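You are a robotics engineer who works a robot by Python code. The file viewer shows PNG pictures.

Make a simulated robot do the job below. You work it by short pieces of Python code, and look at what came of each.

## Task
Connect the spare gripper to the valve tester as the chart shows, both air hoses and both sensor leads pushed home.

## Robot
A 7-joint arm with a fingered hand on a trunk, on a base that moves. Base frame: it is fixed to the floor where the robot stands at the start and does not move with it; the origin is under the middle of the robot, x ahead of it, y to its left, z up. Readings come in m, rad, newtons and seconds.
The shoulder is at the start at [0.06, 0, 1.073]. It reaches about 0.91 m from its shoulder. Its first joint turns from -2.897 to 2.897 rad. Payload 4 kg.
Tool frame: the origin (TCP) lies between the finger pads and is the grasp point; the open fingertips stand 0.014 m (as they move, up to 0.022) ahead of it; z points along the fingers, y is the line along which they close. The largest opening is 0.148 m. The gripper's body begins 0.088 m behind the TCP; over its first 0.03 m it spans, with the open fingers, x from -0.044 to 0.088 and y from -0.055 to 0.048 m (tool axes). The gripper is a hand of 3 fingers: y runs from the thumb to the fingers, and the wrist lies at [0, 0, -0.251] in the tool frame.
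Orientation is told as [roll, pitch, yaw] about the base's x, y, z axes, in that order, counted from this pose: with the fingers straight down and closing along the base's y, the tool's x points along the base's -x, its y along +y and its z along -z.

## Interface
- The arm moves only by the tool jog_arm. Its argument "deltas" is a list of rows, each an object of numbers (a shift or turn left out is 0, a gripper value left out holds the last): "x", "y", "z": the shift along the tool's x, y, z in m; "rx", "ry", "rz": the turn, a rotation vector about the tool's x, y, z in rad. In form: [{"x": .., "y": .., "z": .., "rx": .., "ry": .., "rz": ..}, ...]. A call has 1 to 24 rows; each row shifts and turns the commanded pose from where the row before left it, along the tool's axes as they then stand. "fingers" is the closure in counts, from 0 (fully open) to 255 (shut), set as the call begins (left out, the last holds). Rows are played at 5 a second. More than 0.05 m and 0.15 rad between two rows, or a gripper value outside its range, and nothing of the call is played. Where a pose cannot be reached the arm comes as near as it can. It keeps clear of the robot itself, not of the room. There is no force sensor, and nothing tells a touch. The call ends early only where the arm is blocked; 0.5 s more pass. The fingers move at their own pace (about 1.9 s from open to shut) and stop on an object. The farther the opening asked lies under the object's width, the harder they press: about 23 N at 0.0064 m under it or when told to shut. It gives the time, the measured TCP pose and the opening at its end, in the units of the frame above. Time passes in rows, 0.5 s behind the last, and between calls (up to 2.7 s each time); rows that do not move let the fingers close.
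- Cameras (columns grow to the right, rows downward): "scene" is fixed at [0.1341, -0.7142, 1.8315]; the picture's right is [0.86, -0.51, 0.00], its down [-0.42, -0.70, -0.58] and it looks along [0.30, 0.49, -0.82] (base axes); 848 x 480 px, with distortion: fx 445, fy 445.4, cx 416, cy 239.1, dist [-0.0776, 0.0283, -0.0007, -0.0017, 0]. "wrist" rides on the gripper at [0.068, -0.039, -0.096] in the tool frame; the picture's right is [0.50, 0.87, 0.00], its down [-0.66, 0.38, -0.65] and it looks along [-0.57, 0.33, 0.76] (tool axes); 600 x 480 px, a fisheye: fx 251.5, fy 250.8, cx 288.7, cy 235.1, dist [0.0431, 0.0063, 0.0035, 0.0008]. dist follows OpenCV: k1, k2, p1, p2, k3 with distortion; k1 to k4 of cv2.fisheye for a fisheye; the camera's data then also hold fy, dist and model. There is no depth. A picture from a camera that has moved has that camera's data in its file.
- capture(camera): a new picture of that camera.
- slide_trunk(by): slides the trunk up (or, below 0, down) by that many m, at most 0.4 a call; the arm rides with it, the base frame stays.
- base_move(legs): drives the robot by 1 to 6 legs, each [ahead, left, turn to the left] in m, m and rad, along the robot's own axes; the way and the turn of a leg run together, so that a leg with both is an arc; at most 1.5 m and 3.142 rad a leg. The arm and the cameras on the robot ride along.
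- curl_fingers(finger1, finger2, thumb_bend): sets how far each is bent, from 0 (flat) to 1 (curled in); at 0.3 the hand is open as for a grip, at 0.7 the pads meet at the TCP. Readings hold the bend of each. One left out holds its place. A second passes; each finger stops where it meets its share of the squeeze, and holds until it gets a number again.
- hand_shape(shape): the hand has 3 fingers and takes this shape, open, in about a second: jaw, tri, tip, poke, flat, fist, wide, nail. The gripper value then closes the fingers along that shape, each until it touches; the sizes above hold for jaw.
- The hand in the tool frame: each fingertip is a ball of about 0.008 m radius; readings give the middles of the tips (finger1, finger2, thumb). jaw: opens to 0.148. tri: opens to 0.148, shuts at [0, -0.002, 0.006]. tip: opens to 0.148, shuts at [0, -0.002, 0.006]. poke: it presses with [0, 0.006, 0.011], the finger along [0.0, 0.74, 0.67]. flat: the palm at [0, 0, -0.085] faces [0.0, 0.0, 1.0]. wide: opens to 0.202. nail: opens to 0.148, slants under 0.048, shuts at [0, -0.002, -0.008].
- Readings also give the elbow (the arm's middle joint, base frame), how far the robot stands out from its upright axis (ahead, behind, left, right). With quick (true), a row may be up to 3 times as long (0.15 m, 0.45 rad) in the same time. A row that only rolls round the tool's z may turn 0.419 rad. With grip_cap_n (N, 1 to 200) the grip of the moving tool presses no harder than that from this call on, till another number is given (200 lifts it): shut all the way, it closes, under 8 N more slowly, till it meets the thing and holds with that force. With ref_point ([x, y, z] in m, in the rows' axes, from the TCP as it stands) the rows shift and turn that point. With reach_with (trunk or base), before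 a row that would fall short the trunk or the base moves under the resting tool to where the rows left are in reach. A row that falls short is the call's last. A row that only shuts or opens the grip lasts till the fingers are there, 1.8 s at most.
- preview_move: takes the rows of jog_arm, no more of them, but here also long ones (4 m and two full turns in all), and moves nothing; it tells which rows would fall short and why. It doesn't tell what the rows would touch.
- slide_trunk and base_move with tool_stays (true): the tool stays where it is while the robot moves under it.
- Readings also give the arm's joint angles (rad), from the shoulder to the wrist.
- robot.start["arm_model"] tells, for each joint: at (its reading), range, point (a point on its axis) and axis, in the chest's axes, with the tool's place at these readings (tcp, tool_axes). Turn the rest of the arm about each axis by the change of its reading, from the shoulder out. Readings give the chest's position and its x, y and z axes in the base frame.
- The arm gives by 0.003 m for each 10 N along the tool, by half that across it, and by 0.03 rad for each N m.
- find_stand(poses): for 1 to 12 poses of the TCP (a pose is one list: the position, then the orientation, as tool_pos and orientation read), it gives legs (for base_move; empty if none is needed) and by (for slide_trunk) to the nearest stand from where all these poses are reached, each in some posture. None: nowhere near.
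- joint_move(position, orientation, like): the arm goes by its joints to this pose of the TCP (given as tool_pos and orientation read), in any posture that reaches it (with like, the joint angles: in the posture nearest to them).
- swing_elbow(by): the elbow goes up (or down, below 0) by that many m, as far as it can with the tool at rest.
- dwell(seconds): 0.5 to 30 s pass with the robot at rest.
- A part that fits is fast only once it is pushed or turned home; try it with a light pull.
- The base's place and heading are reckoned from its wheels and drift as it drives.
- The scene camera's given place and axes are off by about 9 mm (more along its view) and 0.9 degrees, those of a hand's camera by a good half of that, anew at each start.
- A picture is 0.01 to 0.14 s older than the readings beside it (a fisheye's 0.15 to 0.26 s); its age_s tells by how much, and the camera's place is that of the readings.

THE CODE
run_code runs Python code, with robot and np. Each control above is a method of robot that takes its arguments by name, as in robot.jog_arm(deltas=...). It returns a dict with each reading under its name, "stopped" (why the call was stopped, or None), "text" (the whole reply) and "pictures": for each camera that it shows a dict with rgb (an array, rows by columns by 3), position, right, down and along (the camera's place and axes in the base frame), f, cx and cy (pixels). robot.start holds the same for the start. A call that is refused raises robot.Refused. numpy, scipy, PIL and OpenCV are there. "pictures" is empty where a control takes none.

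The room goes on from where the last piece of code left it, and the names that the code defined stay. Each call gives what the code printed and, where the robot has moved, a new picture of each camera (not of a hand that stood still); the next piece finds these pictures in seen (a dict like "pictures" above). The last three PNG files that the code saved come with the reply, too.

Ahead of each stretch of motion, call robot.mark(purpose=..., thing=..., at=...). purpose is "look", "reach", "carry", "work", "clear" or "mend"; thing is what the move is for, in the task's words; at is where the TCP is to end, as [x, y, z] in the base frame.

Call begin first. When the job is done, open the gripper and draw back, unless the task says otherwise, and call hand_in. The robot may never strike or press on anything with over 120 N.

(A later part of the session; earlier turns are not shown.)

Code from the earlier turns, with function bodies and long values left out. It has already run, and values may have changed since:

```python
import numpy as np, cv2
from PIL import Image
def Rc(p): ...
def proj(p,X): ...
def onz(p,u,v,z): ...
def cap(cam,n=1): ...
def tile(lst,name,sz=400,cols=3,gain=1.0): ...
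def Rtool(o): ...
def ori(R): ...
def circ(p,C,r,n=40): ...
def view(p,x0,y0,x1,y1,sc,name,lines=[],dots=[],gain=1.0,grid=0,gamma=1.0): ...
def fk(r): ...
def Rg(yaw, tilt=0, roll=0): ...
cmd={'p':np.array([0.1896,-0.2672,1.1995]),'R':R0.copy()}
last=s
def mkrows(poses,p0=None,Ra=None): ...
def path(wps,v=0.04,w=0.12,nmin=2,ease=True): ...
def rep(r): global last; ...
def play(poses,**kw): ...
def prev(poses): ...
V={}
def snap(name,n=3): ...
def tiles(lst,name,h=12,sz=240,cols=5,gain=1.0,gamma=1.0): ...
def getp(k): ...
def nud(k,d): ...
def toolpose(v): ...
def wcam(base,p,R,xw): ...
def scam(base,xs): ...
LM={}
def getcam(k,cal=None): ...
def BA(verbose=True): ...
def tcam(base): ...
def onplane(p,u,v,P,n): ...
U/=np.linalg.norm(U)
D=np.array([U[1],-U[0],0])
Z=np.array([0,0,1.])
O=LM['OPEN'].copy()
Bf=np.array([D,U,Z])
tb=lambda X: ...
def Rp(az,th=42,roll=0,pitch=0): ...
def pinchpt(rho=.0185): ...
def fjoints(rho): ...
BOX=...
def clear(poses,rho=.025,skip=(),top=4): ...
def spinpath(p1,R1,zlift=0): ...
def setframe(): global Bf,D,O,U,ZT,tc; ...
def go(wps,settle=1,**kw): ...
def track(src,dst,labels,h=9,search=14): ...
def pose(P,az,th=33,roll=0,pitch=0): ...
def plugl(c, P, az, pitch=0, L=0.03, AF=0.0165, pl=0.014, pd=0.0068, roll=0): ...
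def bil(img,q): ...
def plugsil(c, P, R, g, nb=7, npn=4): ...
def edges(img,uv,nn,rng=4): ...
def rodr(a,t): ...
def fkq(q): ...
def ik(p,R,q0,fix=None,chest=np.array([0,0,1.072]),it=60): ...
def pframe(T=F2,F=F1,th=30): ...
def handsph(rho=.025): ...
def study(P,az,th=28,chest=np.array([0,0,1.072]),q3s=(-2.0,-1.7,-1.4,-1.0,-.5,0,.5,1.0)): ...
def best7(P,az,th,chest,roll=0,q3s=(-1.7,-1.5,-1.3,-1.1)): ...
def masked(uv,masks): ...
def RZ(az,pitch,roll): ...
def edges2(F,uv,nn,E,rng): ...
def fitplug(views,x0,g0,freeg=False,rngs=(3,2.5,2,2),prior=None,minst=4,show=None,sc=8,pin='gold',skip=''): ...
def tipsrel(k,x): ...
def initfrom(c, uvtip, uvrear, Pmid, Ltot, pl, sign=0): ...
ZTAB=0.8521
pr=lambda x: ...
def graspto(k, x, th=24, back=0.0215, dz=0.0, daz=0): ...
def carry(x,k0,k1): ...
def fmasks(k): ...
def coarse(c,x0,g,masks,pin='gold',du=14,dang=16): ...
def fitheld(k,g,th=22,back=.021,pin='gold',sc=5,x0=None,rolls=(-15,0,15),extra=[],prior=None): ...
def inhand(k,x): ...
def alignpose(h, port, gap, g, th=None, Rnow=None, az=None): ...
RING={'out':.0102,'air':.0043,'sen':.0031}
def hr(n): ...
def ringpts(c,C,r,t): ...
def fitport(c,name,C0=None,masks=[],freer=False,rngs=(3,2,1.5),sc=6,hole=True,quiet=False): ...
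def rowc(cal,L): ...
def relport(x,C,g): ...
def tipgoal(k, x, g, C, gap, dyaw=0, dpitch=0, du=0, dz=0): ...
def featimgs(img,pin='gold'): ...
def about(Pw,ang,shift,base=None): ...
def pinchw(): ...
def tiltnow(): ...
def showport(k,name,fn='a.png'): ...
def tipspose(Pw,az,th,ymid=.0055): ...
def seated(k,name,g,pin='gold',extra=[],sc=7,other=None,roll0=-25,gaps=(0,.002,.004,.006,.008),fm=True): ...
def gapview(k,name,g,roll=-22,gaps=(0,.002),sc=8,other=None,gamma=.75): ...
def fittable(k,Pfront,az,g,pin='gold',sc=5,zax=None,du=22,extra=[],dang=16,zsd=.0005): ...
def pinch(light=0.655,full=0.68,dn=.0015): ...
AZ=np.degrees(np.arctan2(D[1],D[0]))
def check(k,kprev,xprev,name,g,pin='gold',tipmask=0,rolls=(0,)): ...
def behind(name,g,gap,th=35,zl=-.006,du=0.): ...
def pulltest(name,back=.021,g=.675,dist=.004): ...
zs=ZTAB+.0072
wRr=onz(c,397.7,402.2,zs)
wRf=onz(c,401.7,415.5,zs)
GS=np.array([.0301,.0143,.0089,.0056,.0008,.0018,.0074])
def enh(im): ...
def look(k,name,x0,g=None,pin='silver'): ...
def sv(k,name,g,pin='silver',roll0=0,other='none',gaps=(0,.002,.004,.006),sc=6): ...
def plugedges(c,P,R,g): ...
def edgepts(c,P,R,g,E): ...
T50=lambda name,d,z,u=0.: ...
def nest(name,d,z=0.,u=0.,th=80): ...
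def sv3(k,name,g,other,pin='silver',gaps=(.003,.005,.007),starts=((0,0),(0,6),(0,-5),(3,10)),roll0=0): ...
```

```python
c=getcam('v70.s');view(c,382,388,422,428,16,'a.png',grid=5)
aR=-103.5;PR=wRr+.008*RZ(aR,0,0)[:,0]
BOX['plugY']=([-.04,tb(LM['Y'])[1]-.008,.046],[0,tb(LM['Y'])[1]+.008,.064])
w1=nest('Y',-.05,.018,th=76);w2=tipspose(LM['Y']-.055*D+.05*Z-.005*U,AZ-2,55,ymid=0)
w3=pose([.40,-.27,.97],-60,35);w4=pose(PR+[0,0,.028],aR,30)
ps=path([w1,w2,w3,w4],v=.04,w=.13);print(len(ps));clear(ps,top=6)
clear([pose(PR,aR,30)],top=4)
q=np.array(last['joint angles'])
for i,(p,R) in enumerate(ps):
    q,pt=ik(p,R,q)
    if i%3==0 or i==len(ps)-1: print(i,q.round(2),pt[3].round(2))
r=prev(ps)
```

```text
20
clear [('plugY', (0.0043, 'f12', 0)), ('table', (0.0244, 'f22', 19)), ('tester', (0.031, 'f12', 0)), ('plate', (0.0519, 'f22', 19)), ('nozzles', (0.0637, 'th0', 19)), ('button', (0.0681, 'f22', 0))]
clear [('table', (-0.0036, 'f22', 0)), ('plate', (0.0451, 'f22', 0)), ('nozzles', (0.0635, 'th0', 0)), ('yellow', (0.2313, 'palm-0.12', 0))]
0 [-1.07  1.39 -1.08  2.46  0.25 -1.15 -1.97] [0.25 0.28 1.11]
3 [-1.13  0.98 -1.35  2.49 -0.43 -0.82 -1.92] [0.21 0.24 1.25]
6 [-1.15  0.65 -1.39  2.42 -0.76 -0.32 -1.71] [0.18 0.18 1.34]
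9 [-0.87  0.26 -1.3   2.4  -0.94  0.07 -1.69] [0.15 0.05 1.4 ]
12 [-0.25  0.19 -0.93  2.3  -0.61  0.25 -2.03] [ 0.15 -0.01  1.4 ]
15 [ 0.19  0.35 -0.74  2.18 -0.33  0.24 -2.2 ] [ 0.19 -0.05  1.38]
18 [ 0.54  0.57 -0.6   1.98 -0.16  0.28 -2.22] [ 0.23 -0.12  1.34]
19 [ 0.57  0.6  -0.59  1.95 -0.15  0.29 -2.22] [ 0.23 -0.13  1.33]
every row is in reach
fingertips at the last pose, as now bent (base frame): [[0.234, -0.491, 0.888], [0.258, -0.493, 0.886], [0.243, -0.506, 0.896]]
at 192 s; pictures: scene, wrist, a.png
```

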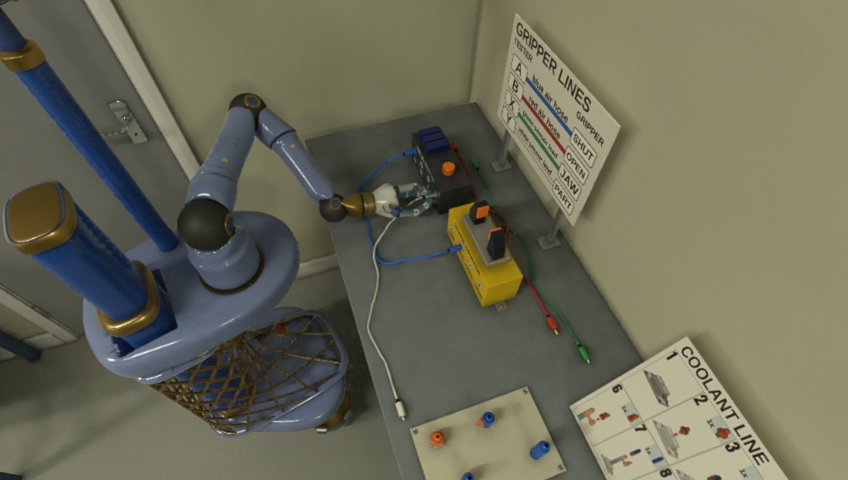

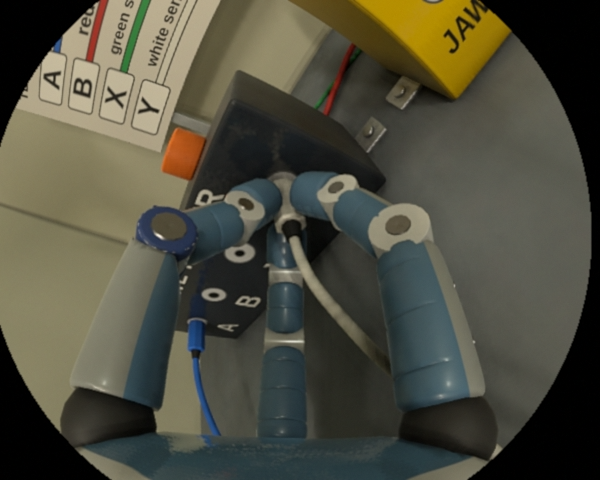

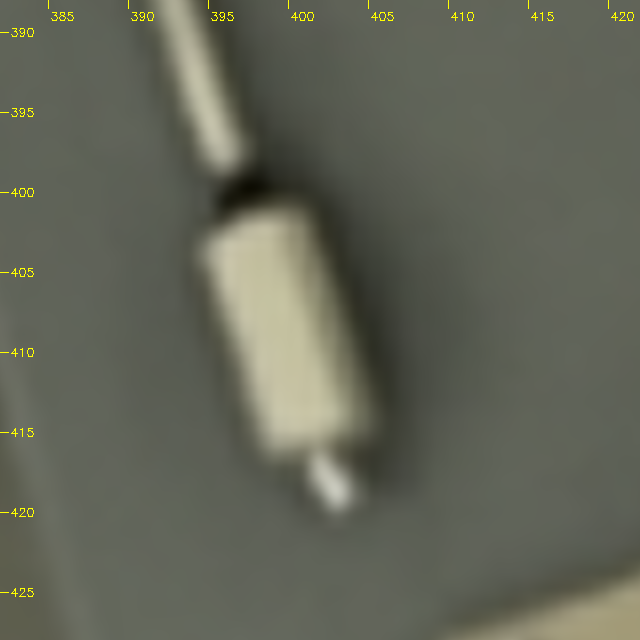

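```python
robot.mark(purpose='clear',thing='white sensor lead, now home in port Y',at=list(map(float,w2[0])))
rep(robot.curl_fingers(finger1=.61,finger2=.61,thumb_bend=.61))
go([w1,w2],v=.025,w=.12,settle=0)
rep(robot.curl_fingers(finger1=.62,finger2=.62,thumb_bend=1.0))
snap('v71',3)
robot.mark(purpose='reach',thing='right plug of the white sensor lead',at=list(map(float,pose(PR,aR,30)[0])))
go([w3,w4],v=.04,w=.13,settle=2)
w,sc=snap('v72')
x=fittable('v72',wRf+.001*RZ(aR,0,0)[:,0],aR,GS,pin='silver',sc=6);im=fitplug.im
c=getcam('v71.w');u,v=np.round(proj(c,LM['Y']-.015*D))
Image.fromarray(np.hstack([im,view(c,u-36,v-36,u+36,v+36,10,None,gamma=.75)])).save('a.png')
print((Bf@(fk(last)[0]-cmd['p'])*1e3).round(1))
```

```text
t 192.7 stopped None pos [0.5828, -0.0592, 0.908] meas-cmd mm [ 0.9 -1.3  0.1] fk-cmd [ 1.3 -0.9 -0.8] rot err deg [ 0.03  0.13 -0.09]
  q [-1.037, 1.44, -1.054, 2.4, 0.309, -1.138, -1.976] bend [0.61, 0.61, 0.6] tips [[0.0225, 0.0119, 0.0048], [-0.0214, 0.0134, 0.006], [0.0003, -0.0248, 0.006]] w 0.0281
t 194.6 stopped None pos [0.5501, -0.0574, 0.9624] meas-cmd mm [-0.4 -0.1  1.4] fk-cmd [-0.2 -1.3  0.8] rot err deg [-0.14  0.15  0.19]
  q [-1.127, 0.853, -1.37, 2.449, -0.606, -0.686, -1.883] bend [0.61, 0.61, 0.61] tips [[0.0209, 0.0112, 0.0053], [-0.0214, 0.0134, 0.006], [0.0003, -0.0248, 0.006]] w 0.028
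t 195.8 stopped None pos [0.5502, -0.0573, 0.9622] meas-cmd mm [-0.3  0.   1.2] fk-cmd [-0.1 -1.7  1.2] rot err deg [-0.15  0.1   0.19]
  q [-1.127, 0.853, -1.37, 2.449, -0.604, -0.686, -1.883] bend [0.62, 0.62, 1.0] tips [[0.0203, 0.0106, 0.006], [-0.02, 0.0117, 0.0048], [-0.0002, 0.0281, -0.0348]] w 0.0331
t 199.6 stopped None pos [0.2434, -0.4927, 0.8973] meas-cmd mm [-1.9 -0.   0.3] fk-cmd [-1.3 -0.5 -0. ] rot err deg [ 0.02 -0.06  0.32]
  q [0.607, 0.592, -0.552, 1.955, -0.225, 0.29, -2.157] bend [0.62, 0.62, 0.99] tips [[0.0189, 0.0108, 0.0057], [-0.02, 0.0117, 0.0048], [0.0001, 0.0281, -0.0385]] w 0.0365
fit [   0.2416   -0.5087    0.86   -101.7699    0.379    -0.6527] sd [0.2  0.13 0.41 0.42 0.47 1.85] med res 0.16 n [43]
v72 tips in plug frame mm [[-22.9, -19.1, 26.9], [-23.1, 19.8, 27.2]]
[-1.2 -0.8 -0. ]
at 200 s; pictures: scene, wrist, a.png
```

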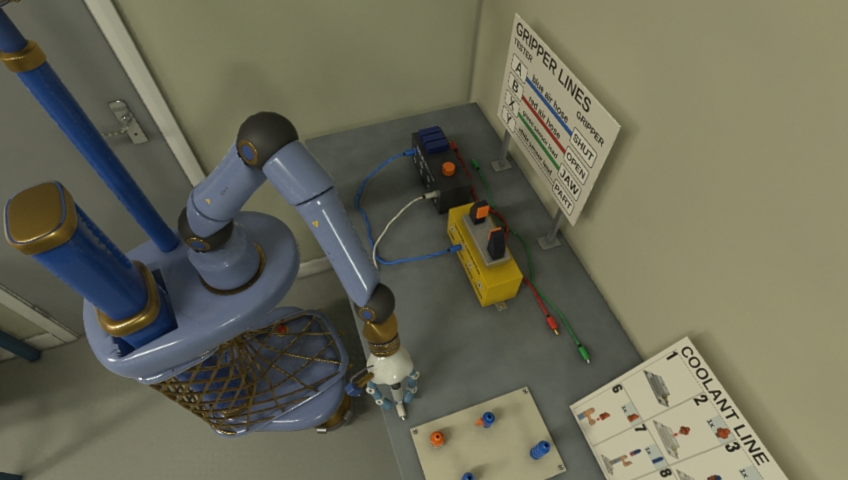

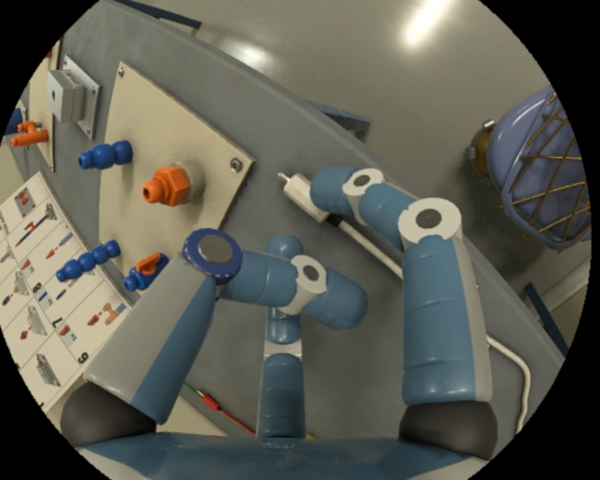

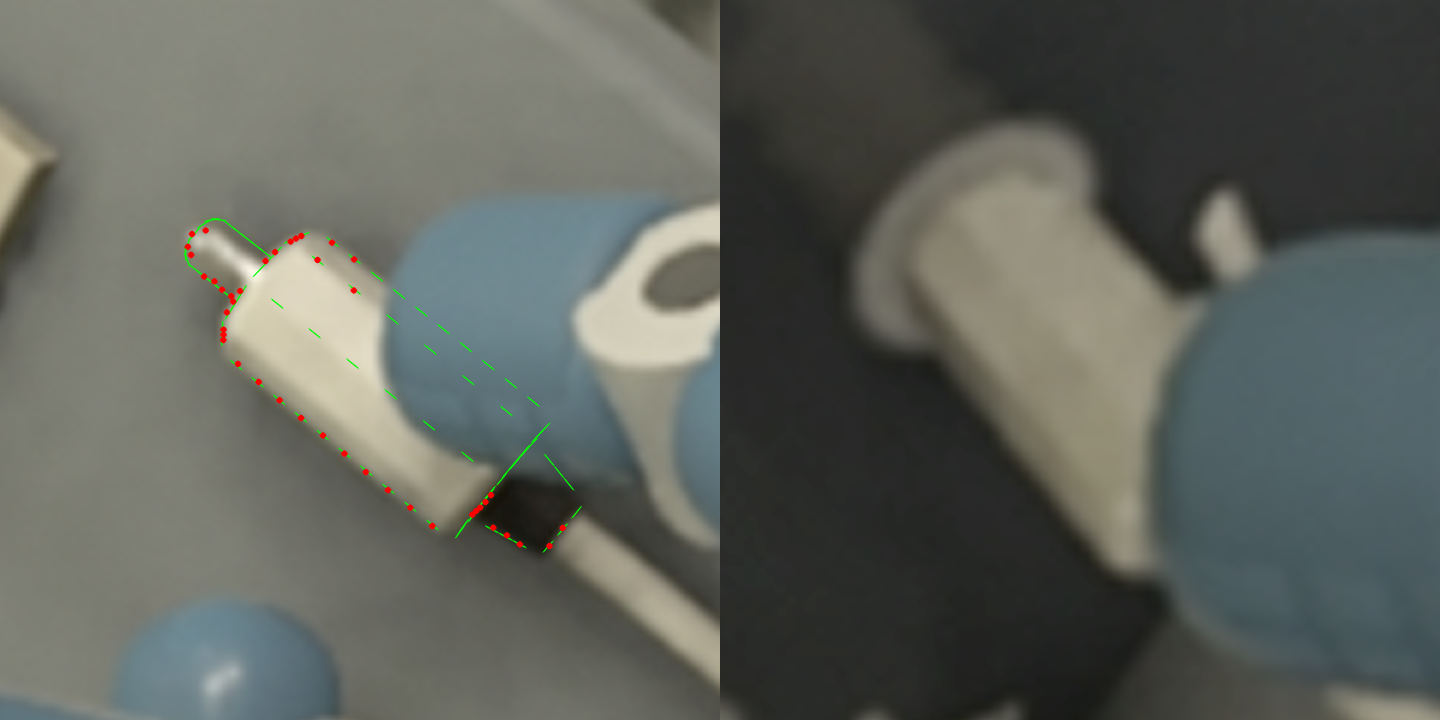

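```python
tg=graspto('v72',x,th=30,back=.0245,dz=.0);print((tg[0]-cmd['p'])*1e3)
go([(tg[0]+.010*Z,tg[1]),tg],v=.012,settle=2)
w,sc=snap('v73');x=fittable('v73',x[:3],x[3],GS,pin='silver',sc=7);Image.fromarray(fitplug.im).save('a.png')
tg=graspto('v73',x,th=30,back=.0245,dz=.0);print((tg[0]-cmd['p'])*1e3)
```

```text
[  0.2919   1.48   -26.3633]
t 201.1 stopped None pos [0.2456, -0.493, 0.8703] meas-cmd mm [-0.  -1.8 -0.3] fk-cmd [ 1.  -2.5  1.4] rot err deg [ 0.1   0.04 -0.09]
  q [0.623, 0.646, -0.532, 1.965, -0.229, 0.218, -2.15] bend [0.62, 0.62, 1.0] tips [[0.0189, 0.0108, 0.0057], [-0.02, 0.0117, 0.0048], [0.0001, 0.0281, -0.0385]] w 0.0361
fit [   0.2419   -0.5094    0.8593 -102.3239    0.318    -1.274 ] sd [0.13 0.08 0.23 0.33 0.43 0.78] med res 0.12 n [66]
v73 tips in plug frame mm [[-22.8, -17.9, 2.1], [-24.3, 21.0, 2.4]]
[-0.3699  0.319  -1.1197]
at 201 s; pictures: scene, wrist, a.png
```

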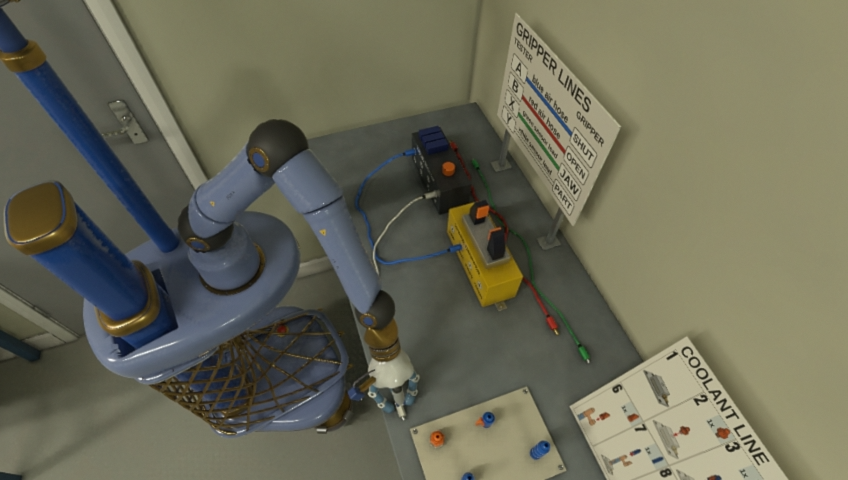

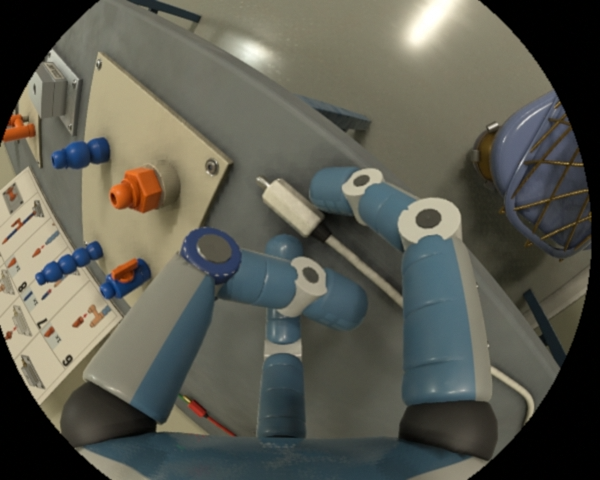

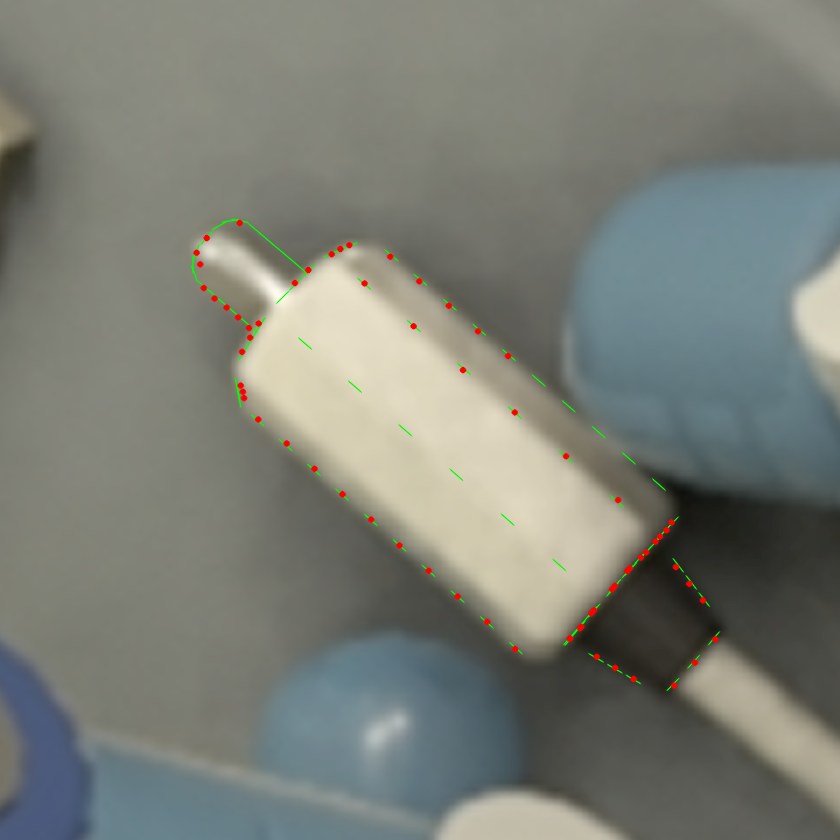

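```python
Rp=RZ(x[3],0,0)
go([(cmd['p']+Rp@np.array([-.001,-.0011,-.0018]),None)],v=.004,nmin=1,settle=0)
pinch(light=.658,full=.684,dn=.002)
robot.mark(purpose='carry',thing='right plug of the white sensor lead, to port PART',at=list(map(float,pose(LM['PART']-.026*D,AZ,30)[0])))
go([(cmd['p']+.035*Z+.01*D+.005*U,None)],v=.015,settle=2)
w,sc=snap('v74');x=fitheld('v74',GS,th=30,pin='silver',sc=7);Image.fromarray(fitplug.im).save('a.png')
```

```text
t 201.8 stopped None pos [0.246, -0.4917, 0.8698] meas-cmd mm [ 1.2 -1.7  1. ] fk-cmd [ 1.7 -1.1  1.1] rot err deg [ 0.1   0.04 -0.09]
  q [0.618, 0.648, -0.534, 1.972, -0.229, 0.213, -2.147] bend [0.63, 0.62, 1.0] tips [[0.0202, 0.0102, 0.0066], [-0.0194, 0.0097, 0.0057], [0.0001, 0.0281, -0.0385]] w 0.0363
t 203.1 stopped None pos [0.246, -0.4931, 0.8681] meas-cmd mm [ 1.2 -3.1 -0.7] fk-cmd [ 2.1 -2.2  1. ] rot err deg [ 0.1   0.04 -0.09]
  q [0.621, 0.649, -0.532, 1.97, -0.229, 0.211, -2.147] bend [0.64, 0.63, 0.99] tips [[0.0174, 0.0109, 0.0041], [-0.0186, 0.0116, 0.0043], [0.0001, 0.0281, -0.0385]] w 0.0341
t 204.0 stopped None pos [0.2467, -0.4912, 0.8671] meas-cmd mm [ 1.9 -1.2  0.3] fk-cmd [ 1.3 -2.7  1.8] rot err deg [ 0.1   0.04 -0.09]
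  q [0.62, 0.653, -0.534, 1.97, -0.229, 0.208, -2.145] bend [0.67, 0.66, 1.0] tips [[0.0128, 0.0082, 0.0046], [-0.0143, 0.0069, 0.0058], [0.0001, 0.0281, -0.0385]] w 0.0342
t 205.0 stopped None pos [0.2476, -0.4901, 0.869] meas-cmd mm [ 2.8 -0.1  2.2] fk-cmd [ 2.5 -1.5  3.2] rot err deg [-0.1  -0.1   0.02]
  q [0.618, 0.649, -0.534, 1.972, -0.229, 0.208, -2.145] bend [0.66, 0.67, 1.0] tips [[0.0139, 0.0033, 0.0087], [-0.0105, 0.0038, 0.0086], [0.0001, 0.0281, -0.0385]] w 0.0399
t 206.6 stopped None pos [0.2566, -0.4882, 0.9018] meas-cmd mm [ 1.  -0.9 -0. ] fk-cmd [ 0.4 -1.7  0.4] rot err deg [-0.03 -0.05 -0.03]
  q [0.567, 0.586, -0.569, 1.951, -0.194, 0.298, -2.187] bend [0.65, 0.65, 1.0] tips [[0.0134, 0.0043, 0.009], [-0.0122, 0.0091, 0.0096], [0.0001, 0.0281, -0.0385]] w 0.0387
fit [  0.2527  -0.5076   0.8867 -96.3532  -3.0632 -17.7507] sd [0.21 0.25 0.43 0.83 1.14 1.55] med res 0.16 n [42] score 5.94
v74 tips in plug frame mm [[-20.4, -12.3, 4.2], [-21.6, 13.5, 1.3]]
at 207 s; pictures: scene, wrist, a.png
```

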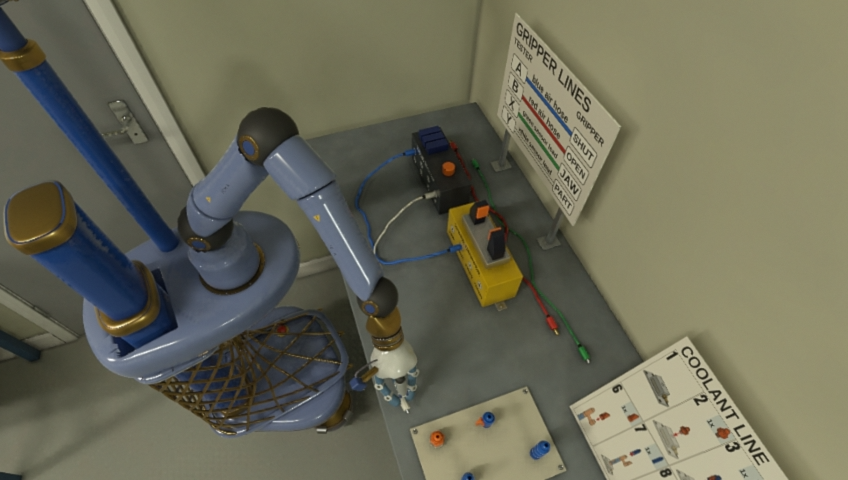

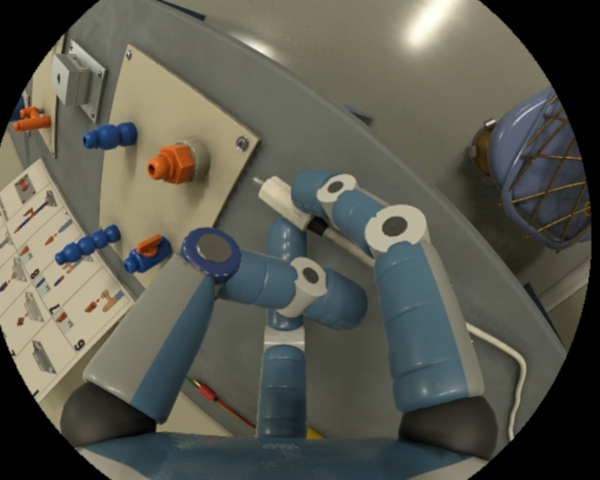

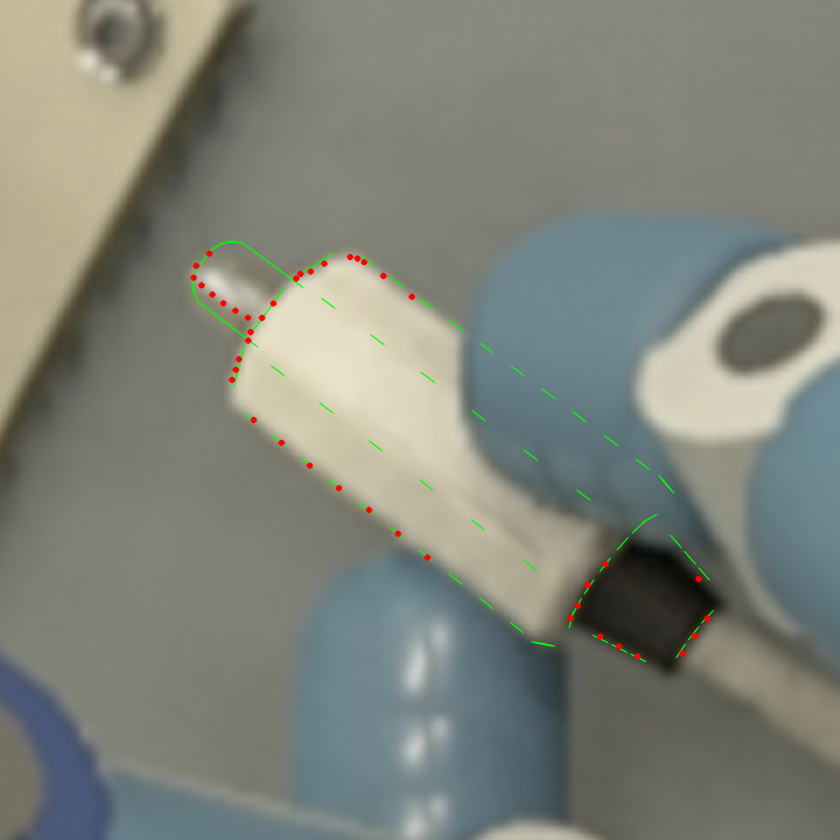

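```python
h=inhand('v74',x);xw=x.copy()
tg=alignpose(h,LM['PART'],.030,GS,th=30)
W=lambda d,u,z:O+Bf.T@np.array([d,u,z])
mid=pose(W(-.17,-.115,.085),-62,30);mid2=pose(W(-.10,.025,.075),-27,30)
ps=path([mid,mid2,tg],v=.035,w=.12);print(len(ps));clear(ps)
q=np.array(last['joint angles'])
for i,(p,R) in enumerate(ps): q,pt=ik(p,R,q)
print(q.round(2))
play(ps+[ps[-1]]*2)
w,sc=snap('v75');x=fitheld('v75',GS,x0=carry(xw,'v74','v75'),pin='silver',sc=7,rolls=(-8,0,8));c=getcam('v75.w');relport(x,LM['PART'],GS);im=fitplug.im
RING['out']=.0099
C,uv=fitport(c,'PART',freer=True,sc=10,rngs=(4,2,1.5));im2=fitport.im;C2,uv2=fitport(c,'OPEN',freer=True,sc=10,rngs=(4,2,1.5))
Image.fromarray(np.hstack([im[:600+240],np.vstack([cv2.resize(im2,(420,420)),cv2.resize(fitport.im,(420,420))])])).save('a.png')
```

```text
15
clear [('plugSHUT', (0.0273, 'f22', 14)), ('table', (0.0335, 'f22', 0)), ('yellow', (0.0544, 'th0', 14)), ('rail', (0.0638, 'th0', 14))]
[ 1.12  0.47  0.54  2.08 -0.2   0.12 -3.34]
t 210.2 stopped None pos [0.4988, -0.2898, 0.9219] meas-cmd mm [-0.1 -2.3  0.2] fk-cmd [ 0.1 -2.3  0.3] rot err deg [ 0.06  0.12 -0.01]
  q [1.321, 0.546, 0.782, 2.068, -0.946, 0.192, -2.651] bend [0.68, 0.67, 1.0] tips [[0.0105, 0.006, 0.0053], [-0.0104, 0.0064, 0.0056], [0.0001, 0.0281, -0.0385]] w 0.0355
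fit [  0.5316  -0.3026   0.8998 -12.1791  27.6073 -50.4855] sd [ 2.05  1.04  3.02  0.89  1.83 84.1 ] med res 0.09 n [21] score 3.46
v75 tips in plug frame mm [[-26.9, -4.6, 30.3], [-25.3, 16.2, 29.0]]
pin tip vs port (d,u,z) mm [-16.21  -6.3   -3.53] yaw off 0.6 pitch 27.6
PART px 218.05 152.56 C-LM (d,u,z) mm [-0.24 -0.4  -0.41] r [10.03  3.24] n [32, 32]
OPEN px 257.26 55.36 C-LM (d,u,z) mm [-0.38 -0.85 -0.32] r [10.05  4.31] n [32, 32]
at 210 s; pictures: scene, wrist, a.png
```

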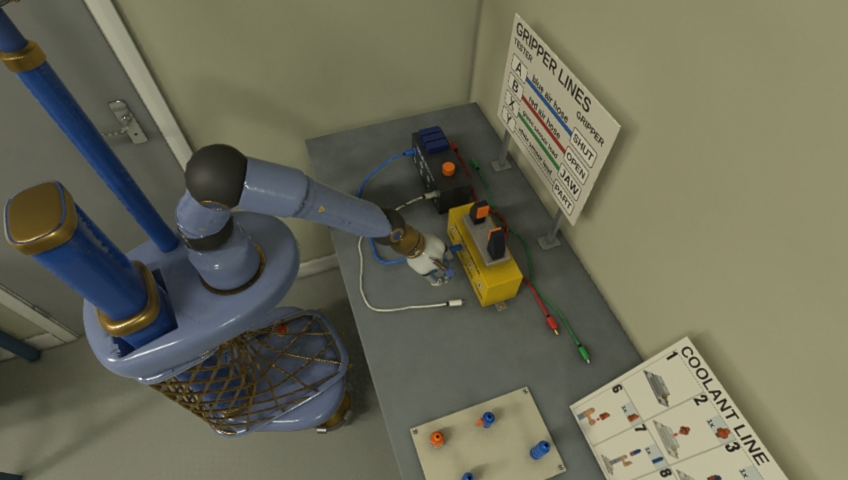

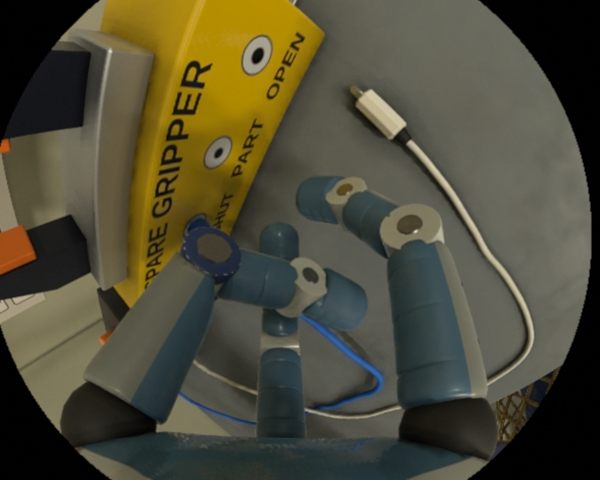

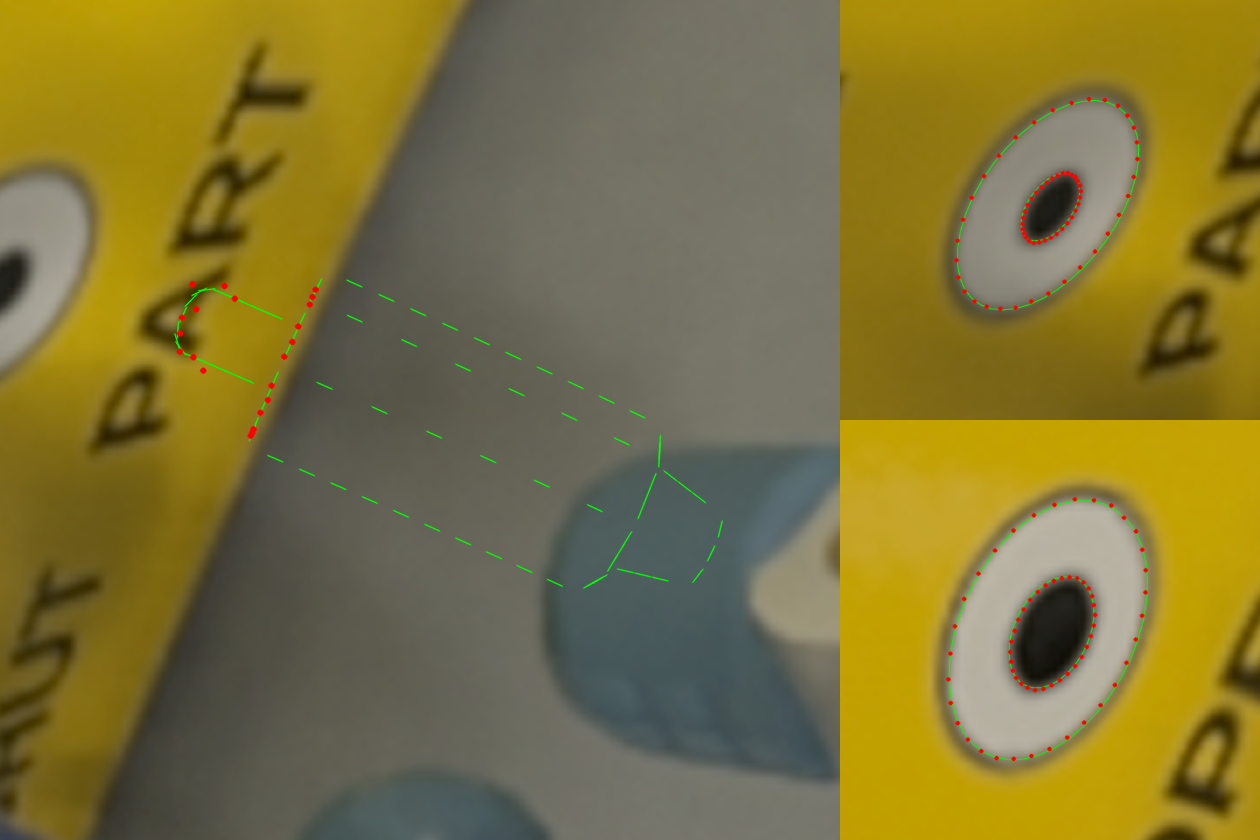

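```python
c=getcam('v75.w');A_=onz(c,361,97,zs);B_=onz(c,398,131,zs);az_=np.degrees(np.arctan2(*(A_-B_)[1::-1]));print(A_,B_,az_,tb(A_))
x=fittable('v75',A_,az_,GS,pin='silver',sc=7);Image.fromarray(fitplug.im).save('a.png');print(tb(x[:3]))
tg=graspto('v75',x,th=30,back=.0245,dz=.0)
ps=path([(tg[0]+.025*Z,tg[1]),tg],v=.02);clear(ps,rho=.023)
q=np.array(last['joint angles'])
for i,(p,R) in enumerate(ps): q,pt=ik(p,R,q)
print(q.round(2))
# look ahead: flat hand at PART
for p,R in [pose(LM['PART']-.03*D,AZ,30),tipspose(LM['PART']-.052*D+.008*Z,AZ,45,0),tipspose(LM['PART']-.052*D+.008*Z,AZ,56,0),nest('PART',-.045,th=68),nest('PART',-.03)]:
    q,pt=ik(p,R,q);print(q.round(2),pt[3].round(2))
clear([nest('PART',-.03,-.006)],rho=.023)
```

```text
[ 0.499  -0.3544  0.8593] [ 0.4714 -0.3426  0.8593] -23.134064226859447 [-0.0445 -0.0061  0.0067]
fit [  0.4982  -0.3547   0.8598 -24.7775   4.4864   0.3462] sd [0.07 0.07 0.37 0.18 0.44 1.01] med res 0.19 n [83]
v75 tips in plug frame mm [[-23.1, 48.6, 56.4], [-25.7, 69.3, 56.2]]
[-0.0452 -0.0066  0.0071]
clear [('table', (-0.006, 'f22', 6)), ('plugSHUT', (0.0344, 'f22', 0)), ('yellow', (0.0551, 'th0', 0)), ('rail', (0.0647, 'th0', 0))]
[ 1.22  0.66  0.56  1.99 -1.02  0.15 -2.56]
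[ 1.36  0.73  0.94  1.89 -0.95  0.41 -2.81] [ 0.14 -0.23  1.31]
[ 1.08  0.47  0.38  2.19 -0.94 -0.28 -2.72] [ 0.16 -0.15  1.36]
[ 0.95  0.51  0.17  2.29 -0.74 -0.64 -2.94] [ 0.18 -0.16  1.35]
[ 0.95  0.66  0.14  2.31 -0.65 -1.   -3.11] [ 0.2  -0.19  1.32]
[ 0.97  0.84  0.15  2.26 -0.63 -1.29 -3.2 ] [ 0.22 -0.22  1.27]
clear [('plugSHUT', (0.0133, 'f22', 0)), ('table', (0.0194, 'f20', 0)), ('yellow', (0.0235, 'f22', 0)), ('rail', (0.0606, 'f22', 0))]
at 210 s; pictures: a.png
```

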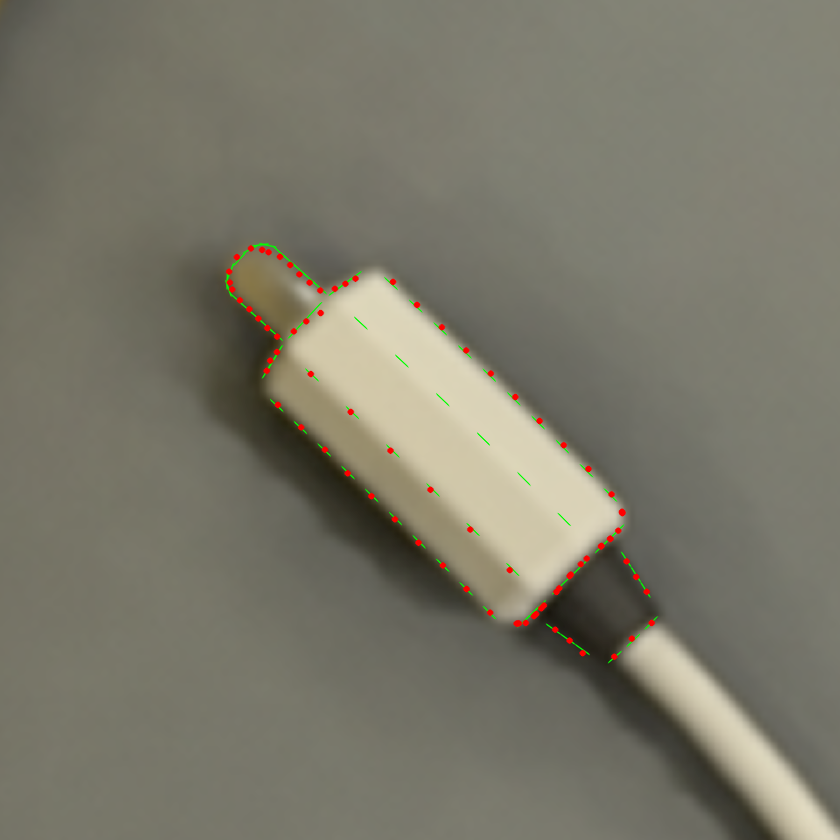

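```python
robot.mark(purpose='mend',thing='pick up the dropped right plug of the white sensor lead',at=list(map(float,tg[0])))
rep(robot.curl_fingers(finger1=.62,finger2=.62))
x[4]=0;x[2]=ZTAB+.0073
V['v75']['r']['fingertips']=last['fingertips']
tg=graspto('v75',x,th=30,back=.0245,dz=.003)
go([(tg[0]+.022*Z-.002*D,tg[1]),tg],v=.02,settle=2)
w,sc=snap('v76');x=fittable('v76',x[:3],x[3],GS,pin='silver',sc=7);Image.fromarray(fitplug.im).save('a.png')
print((Bf@(fk(last)[0]-cmd['p'])*1e3).round(1))
```

```text
t 211.5 stopped None pos [0.4987, -0.2898, 0.9219] meas-cmd mm [-0.2 -2.3  0.2] fk-cmd [ 0.1 -2.2  0.3] rot err deg [ 0.06  0.12 -0.01]
  q [1.321, 0.546, 0.782, 2.068, -0.946, 0.192, -2.651] bend [0.62, 0.62, 1.0] tips [[0.0187, 0.0105, 0.0052], [-0.0193, 0.0109, 0.006], [0.0001, 0.0281, -0.0385]] w 0.0362
t 213.4 stopped None pos [0.4825, -0.3471, 0.8722] meas-cmd mm [ 0.9 -1.2 -0.6] fk-cmd [ 0.7 -2.4  0.6] rot err deg [ 0.07 -0.12  0.15]
  q [1.257, 0.668, 0.614, 1.965, -1.012, 0.188, -2.592] bend [0.62, 0.62, 1.0] tips [[0.0187, 0.0105, 0.0052], [-0.0199, 0.0108, 0.0062], [0.0001, 0.0281, -0.0385]] w 0.0361
fit [  0.4988  -0.3544   0.8597 -25.2785   0.6431  -0.5322] sd [0.1  0.13 0.26 0.33 0.43 0.79] med res 0.14 n [75]
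v76 tips in plug frame mm [[-23.8, -19.9, 3.9], [-24.0, 18.7, 2.9]]
[ 1.2 -2.1  0.6]
at 213 s; pictures: scene, wrist, a.png
```

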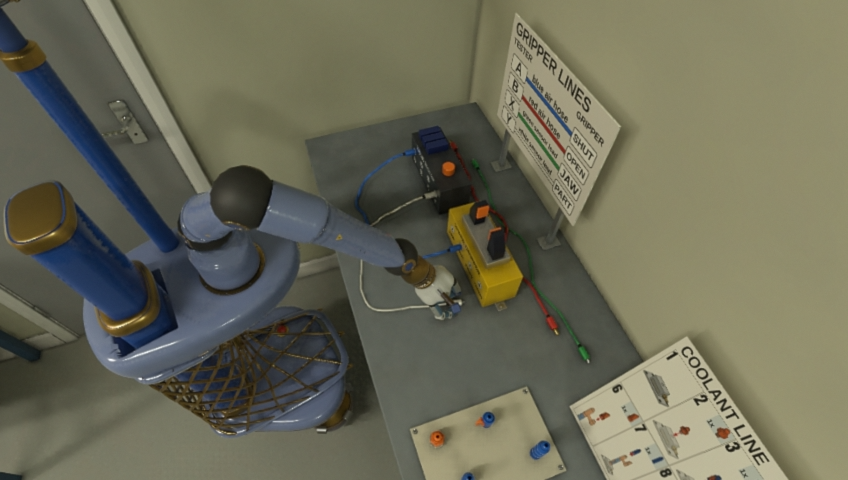

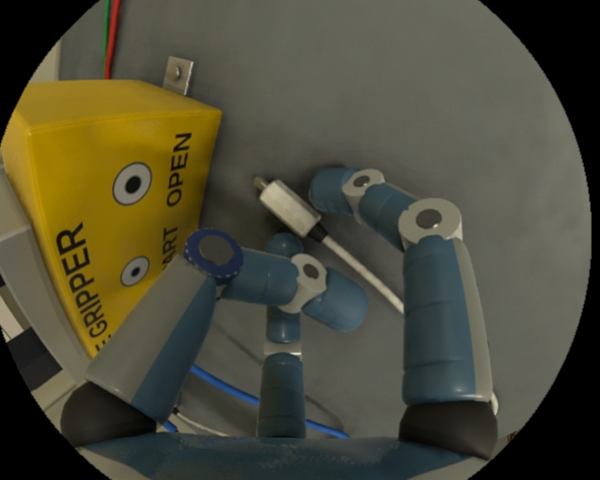

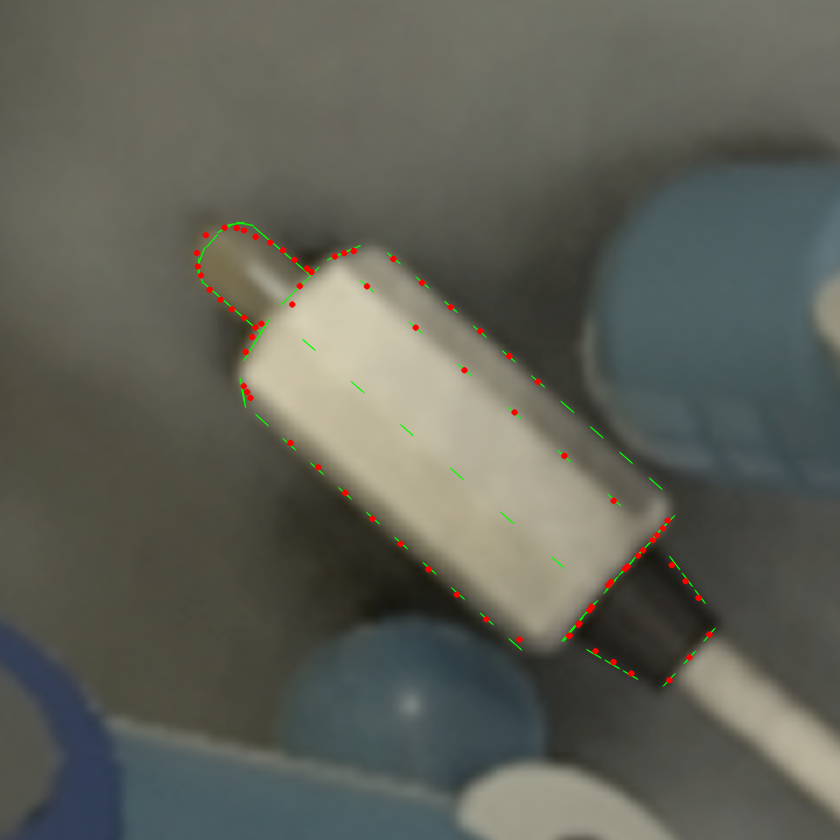

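```python
rep(robot.curl_fingers(finger1=.652,finger2=.652))
go([(cmd['p']+RZ(x[3],0,0)@np.array([0,.0005,-.0040]),None)],v=.003,nmin=2,settle=0)
rep(robot.curl_fingers(finger1=.68,finger2=.68))
robot.mark(purpose='carry',thing='right plug of the white sensor lead, to port PART',at=list(map(float,pose(LM['PART']-.026*D,AZ,30)[0])))
go([(cmd['p']+.022*Z+.003*U,None)],v=.01,settle=2)
w,sc=snap('v77');x=fitheld('v77',GS,th=30,pin='silver',sc=7);Image.fromarray(fitplug.im).save('a.png')
```

```text
t 214.5 stopped None pos [0.4826, -0.347, 0.8724] meas-cmd mm [ 1.  -1.1 -0.4] fk-cmd [ 0.2 -2.4  0.3] rot err deg [ 0.07 -0.12  0.15]
  q [1.257, 0.668, 0.614, 1.965, -1.012, 0.19, -2.592] bend [0.65, 0.65, 0.99] tips [[0.0151, 0.0084, 0.0058], [-0.0147, 0.0086, 0.006], [0.0001, 0.0281, -0.0385]] w 0.0359
t 215.3 stopped None pos [0.482, -0.3466, 0.8686] meas-cmd mm [ 0.1 -1.2 -0.2] fk-cmd [ 0.8 -1.2  0.5] rot err deg [ 0.07 -0.12  0.15]
  q [1.237, 0.67, 0.592, 1.967, -1.021, 0.176, -2.576] bend [0.65, 0.65, 1.0] tips [[0.0151, 0.0084, 0.0058], [-0.0153, 0.0087, 0.006], [0.0001, 0.0281, -0.0385]] w 0.0359
t 216.4 stopped None pos [0.4836, -0.3468, 0.8692] meas-cmd mm [ 1.7 -1.4  0.4] fk-cmd [ 2.  -1.8  2.2] rot err deg [ 0.02 -0.22  0.15]
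  q [1.237, 0.668, 0.593, 1.965, -1.019, 0.176, -2.576] bend [0.66, 0.66, 1.0] tips [[0.0125, 0.0071, 0.0074], [-0.0117, 0.0071, 0.0071], [0.0001, 0.0281, -0.0385]] w 0.0372
t 217.9 stopped None pos [0.4842, -0.343, 0.89] meas-cmd mm [ 1.7 -0.5 -0.8] fk-cmd [ 2.2 -0.3  0.5] rot err deg [ 0.07 -0.12  0.15]
  q [1.307, 0.646, 0.695, 1.967, -0.972, 0.243, -2.628] bend [0.64, 0.65, 1.0] tips [[0.014, 0.0102, 0.0074], [-0.0106, 0.0125, 0.0088], [0.0001, 0.0281, -0.0385]] w 0.0367
fit [  0.4985  -0.3504   0.8761 -23.9005  -0.1197  -0.0309] sd [0.14 0.13 0.29 0.55 0.84 1.18] med res 0.2 n [54] score 8.22
v77 tips in plug frame mm [[-21.1, -12.7, 3.3], [-22.1, 11.9, 0.9]]
at 218 s; pictures: scene, wrist, a.png
```

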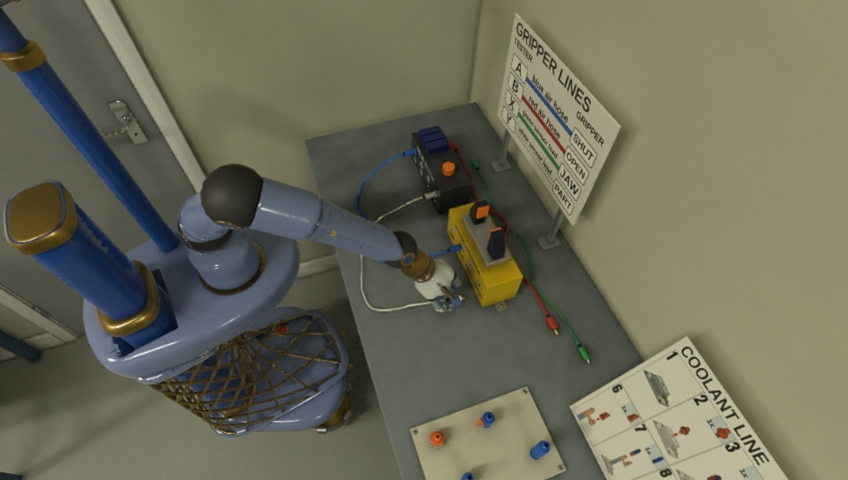

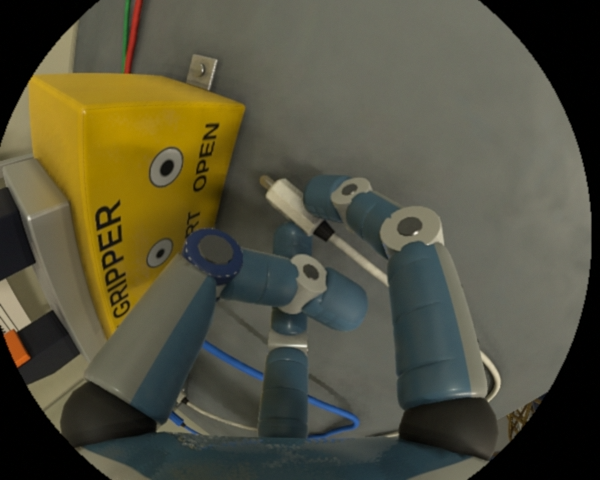

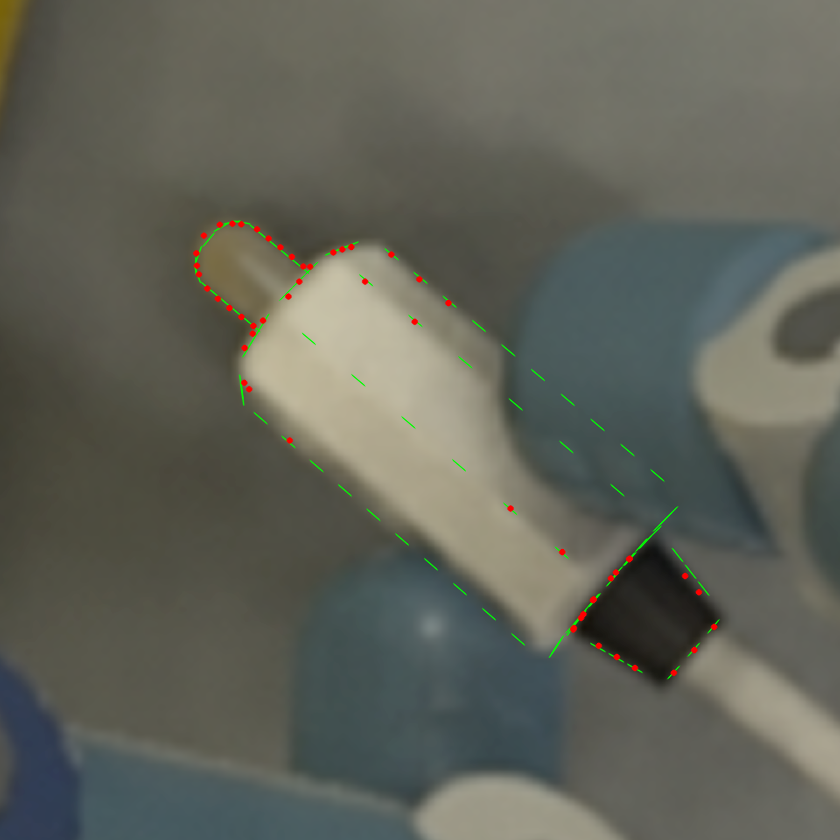

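```python
h=inhand('v77',x);xw=x.copy()
tg=alignpose(h,LM['PART'],.010,GS,th=30)
mid=alignpose(h,LM['PART']-.012*U-.004*Z,.028,GS,th=30,az=AZ-3)
ps=path([mid,tg],v=.018,w=.07);print(len(ps));clear(ps,rho=.018)
play(ps+[ps[-1]]*2)
w,sc=snap('v78');x,C,C2=check('v78','v77',xw,'PART',GS,pin='silver');xc=carry(xw,'v77','v78');relport(xc,C,GS);print((Bf@(fk(last)[0]-cmd['p'])*1e3).round(1))
```

```text
7
clear [('plugSHUT', (0.0142, 'f22', 6)), ('table', (0.0235, 'f12', 0)), ('yellow', (0.03, 'th0', 6)), ('rail', (0.0366, 'th0', 6))]
t 219.9 stopped None pos [0.5235, -0.2933, 0.9204] meas-cmd mm [ 0.6 -0.5 -1.9] fk-cmd [ 0.8  0.8 -0.6] rot err deg [ 0.05  0.21 -0.18]
  q [1.382, 0.698, 0.948, 1.93, -0.953, 0.393, -2.78] bend [0.64, 0.65, 1.0] tips [[0.014, 0.0102, 0.0074], [-0.0106, 0.0125, 0.0088], [0.0001, 0.0281, -0.0385]] w 0.0364
fit [  0.5386  -0.2971   0.907  -13.4716   2.055    0.436 ] sd [0.14 0.17 0.31 0.68 1.01 1.09] med res 0.18 n [46] score 6.9
v78 tips in plug frame mm [[-20.9, -13.0, 3.9], [-22.3, 11.6, 1.7]]
PART px 247.04 167.44 C-LM (d,u,z) mm [-0.15  0.57  0.24] r [9.9  3.11] n [32, 32]
PART px 247.04 167.43 C-LM (d,u,z) mm [-0.1   0.62  0.13] r [9.9 3.2] n [32, 32]
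ray-corrected: pin tip vs port (d,u,z) mm [-9.45 -0.22 -0.38] yaw off -0.7 pitch 2.1
size-depth:   pin tip vs port (d,u,z) mm [-9.51 -0.28 -0.28] yaw off -0.7 pitch 2.1
pin tip vs port (d,u,z) mm [-9.54 -0.22 -0.87] yaw off -0.1 pitch -0.2
[ 0.6  0.9 -0.6]
at 220 s; pictures: scene, wrist, a.png
```

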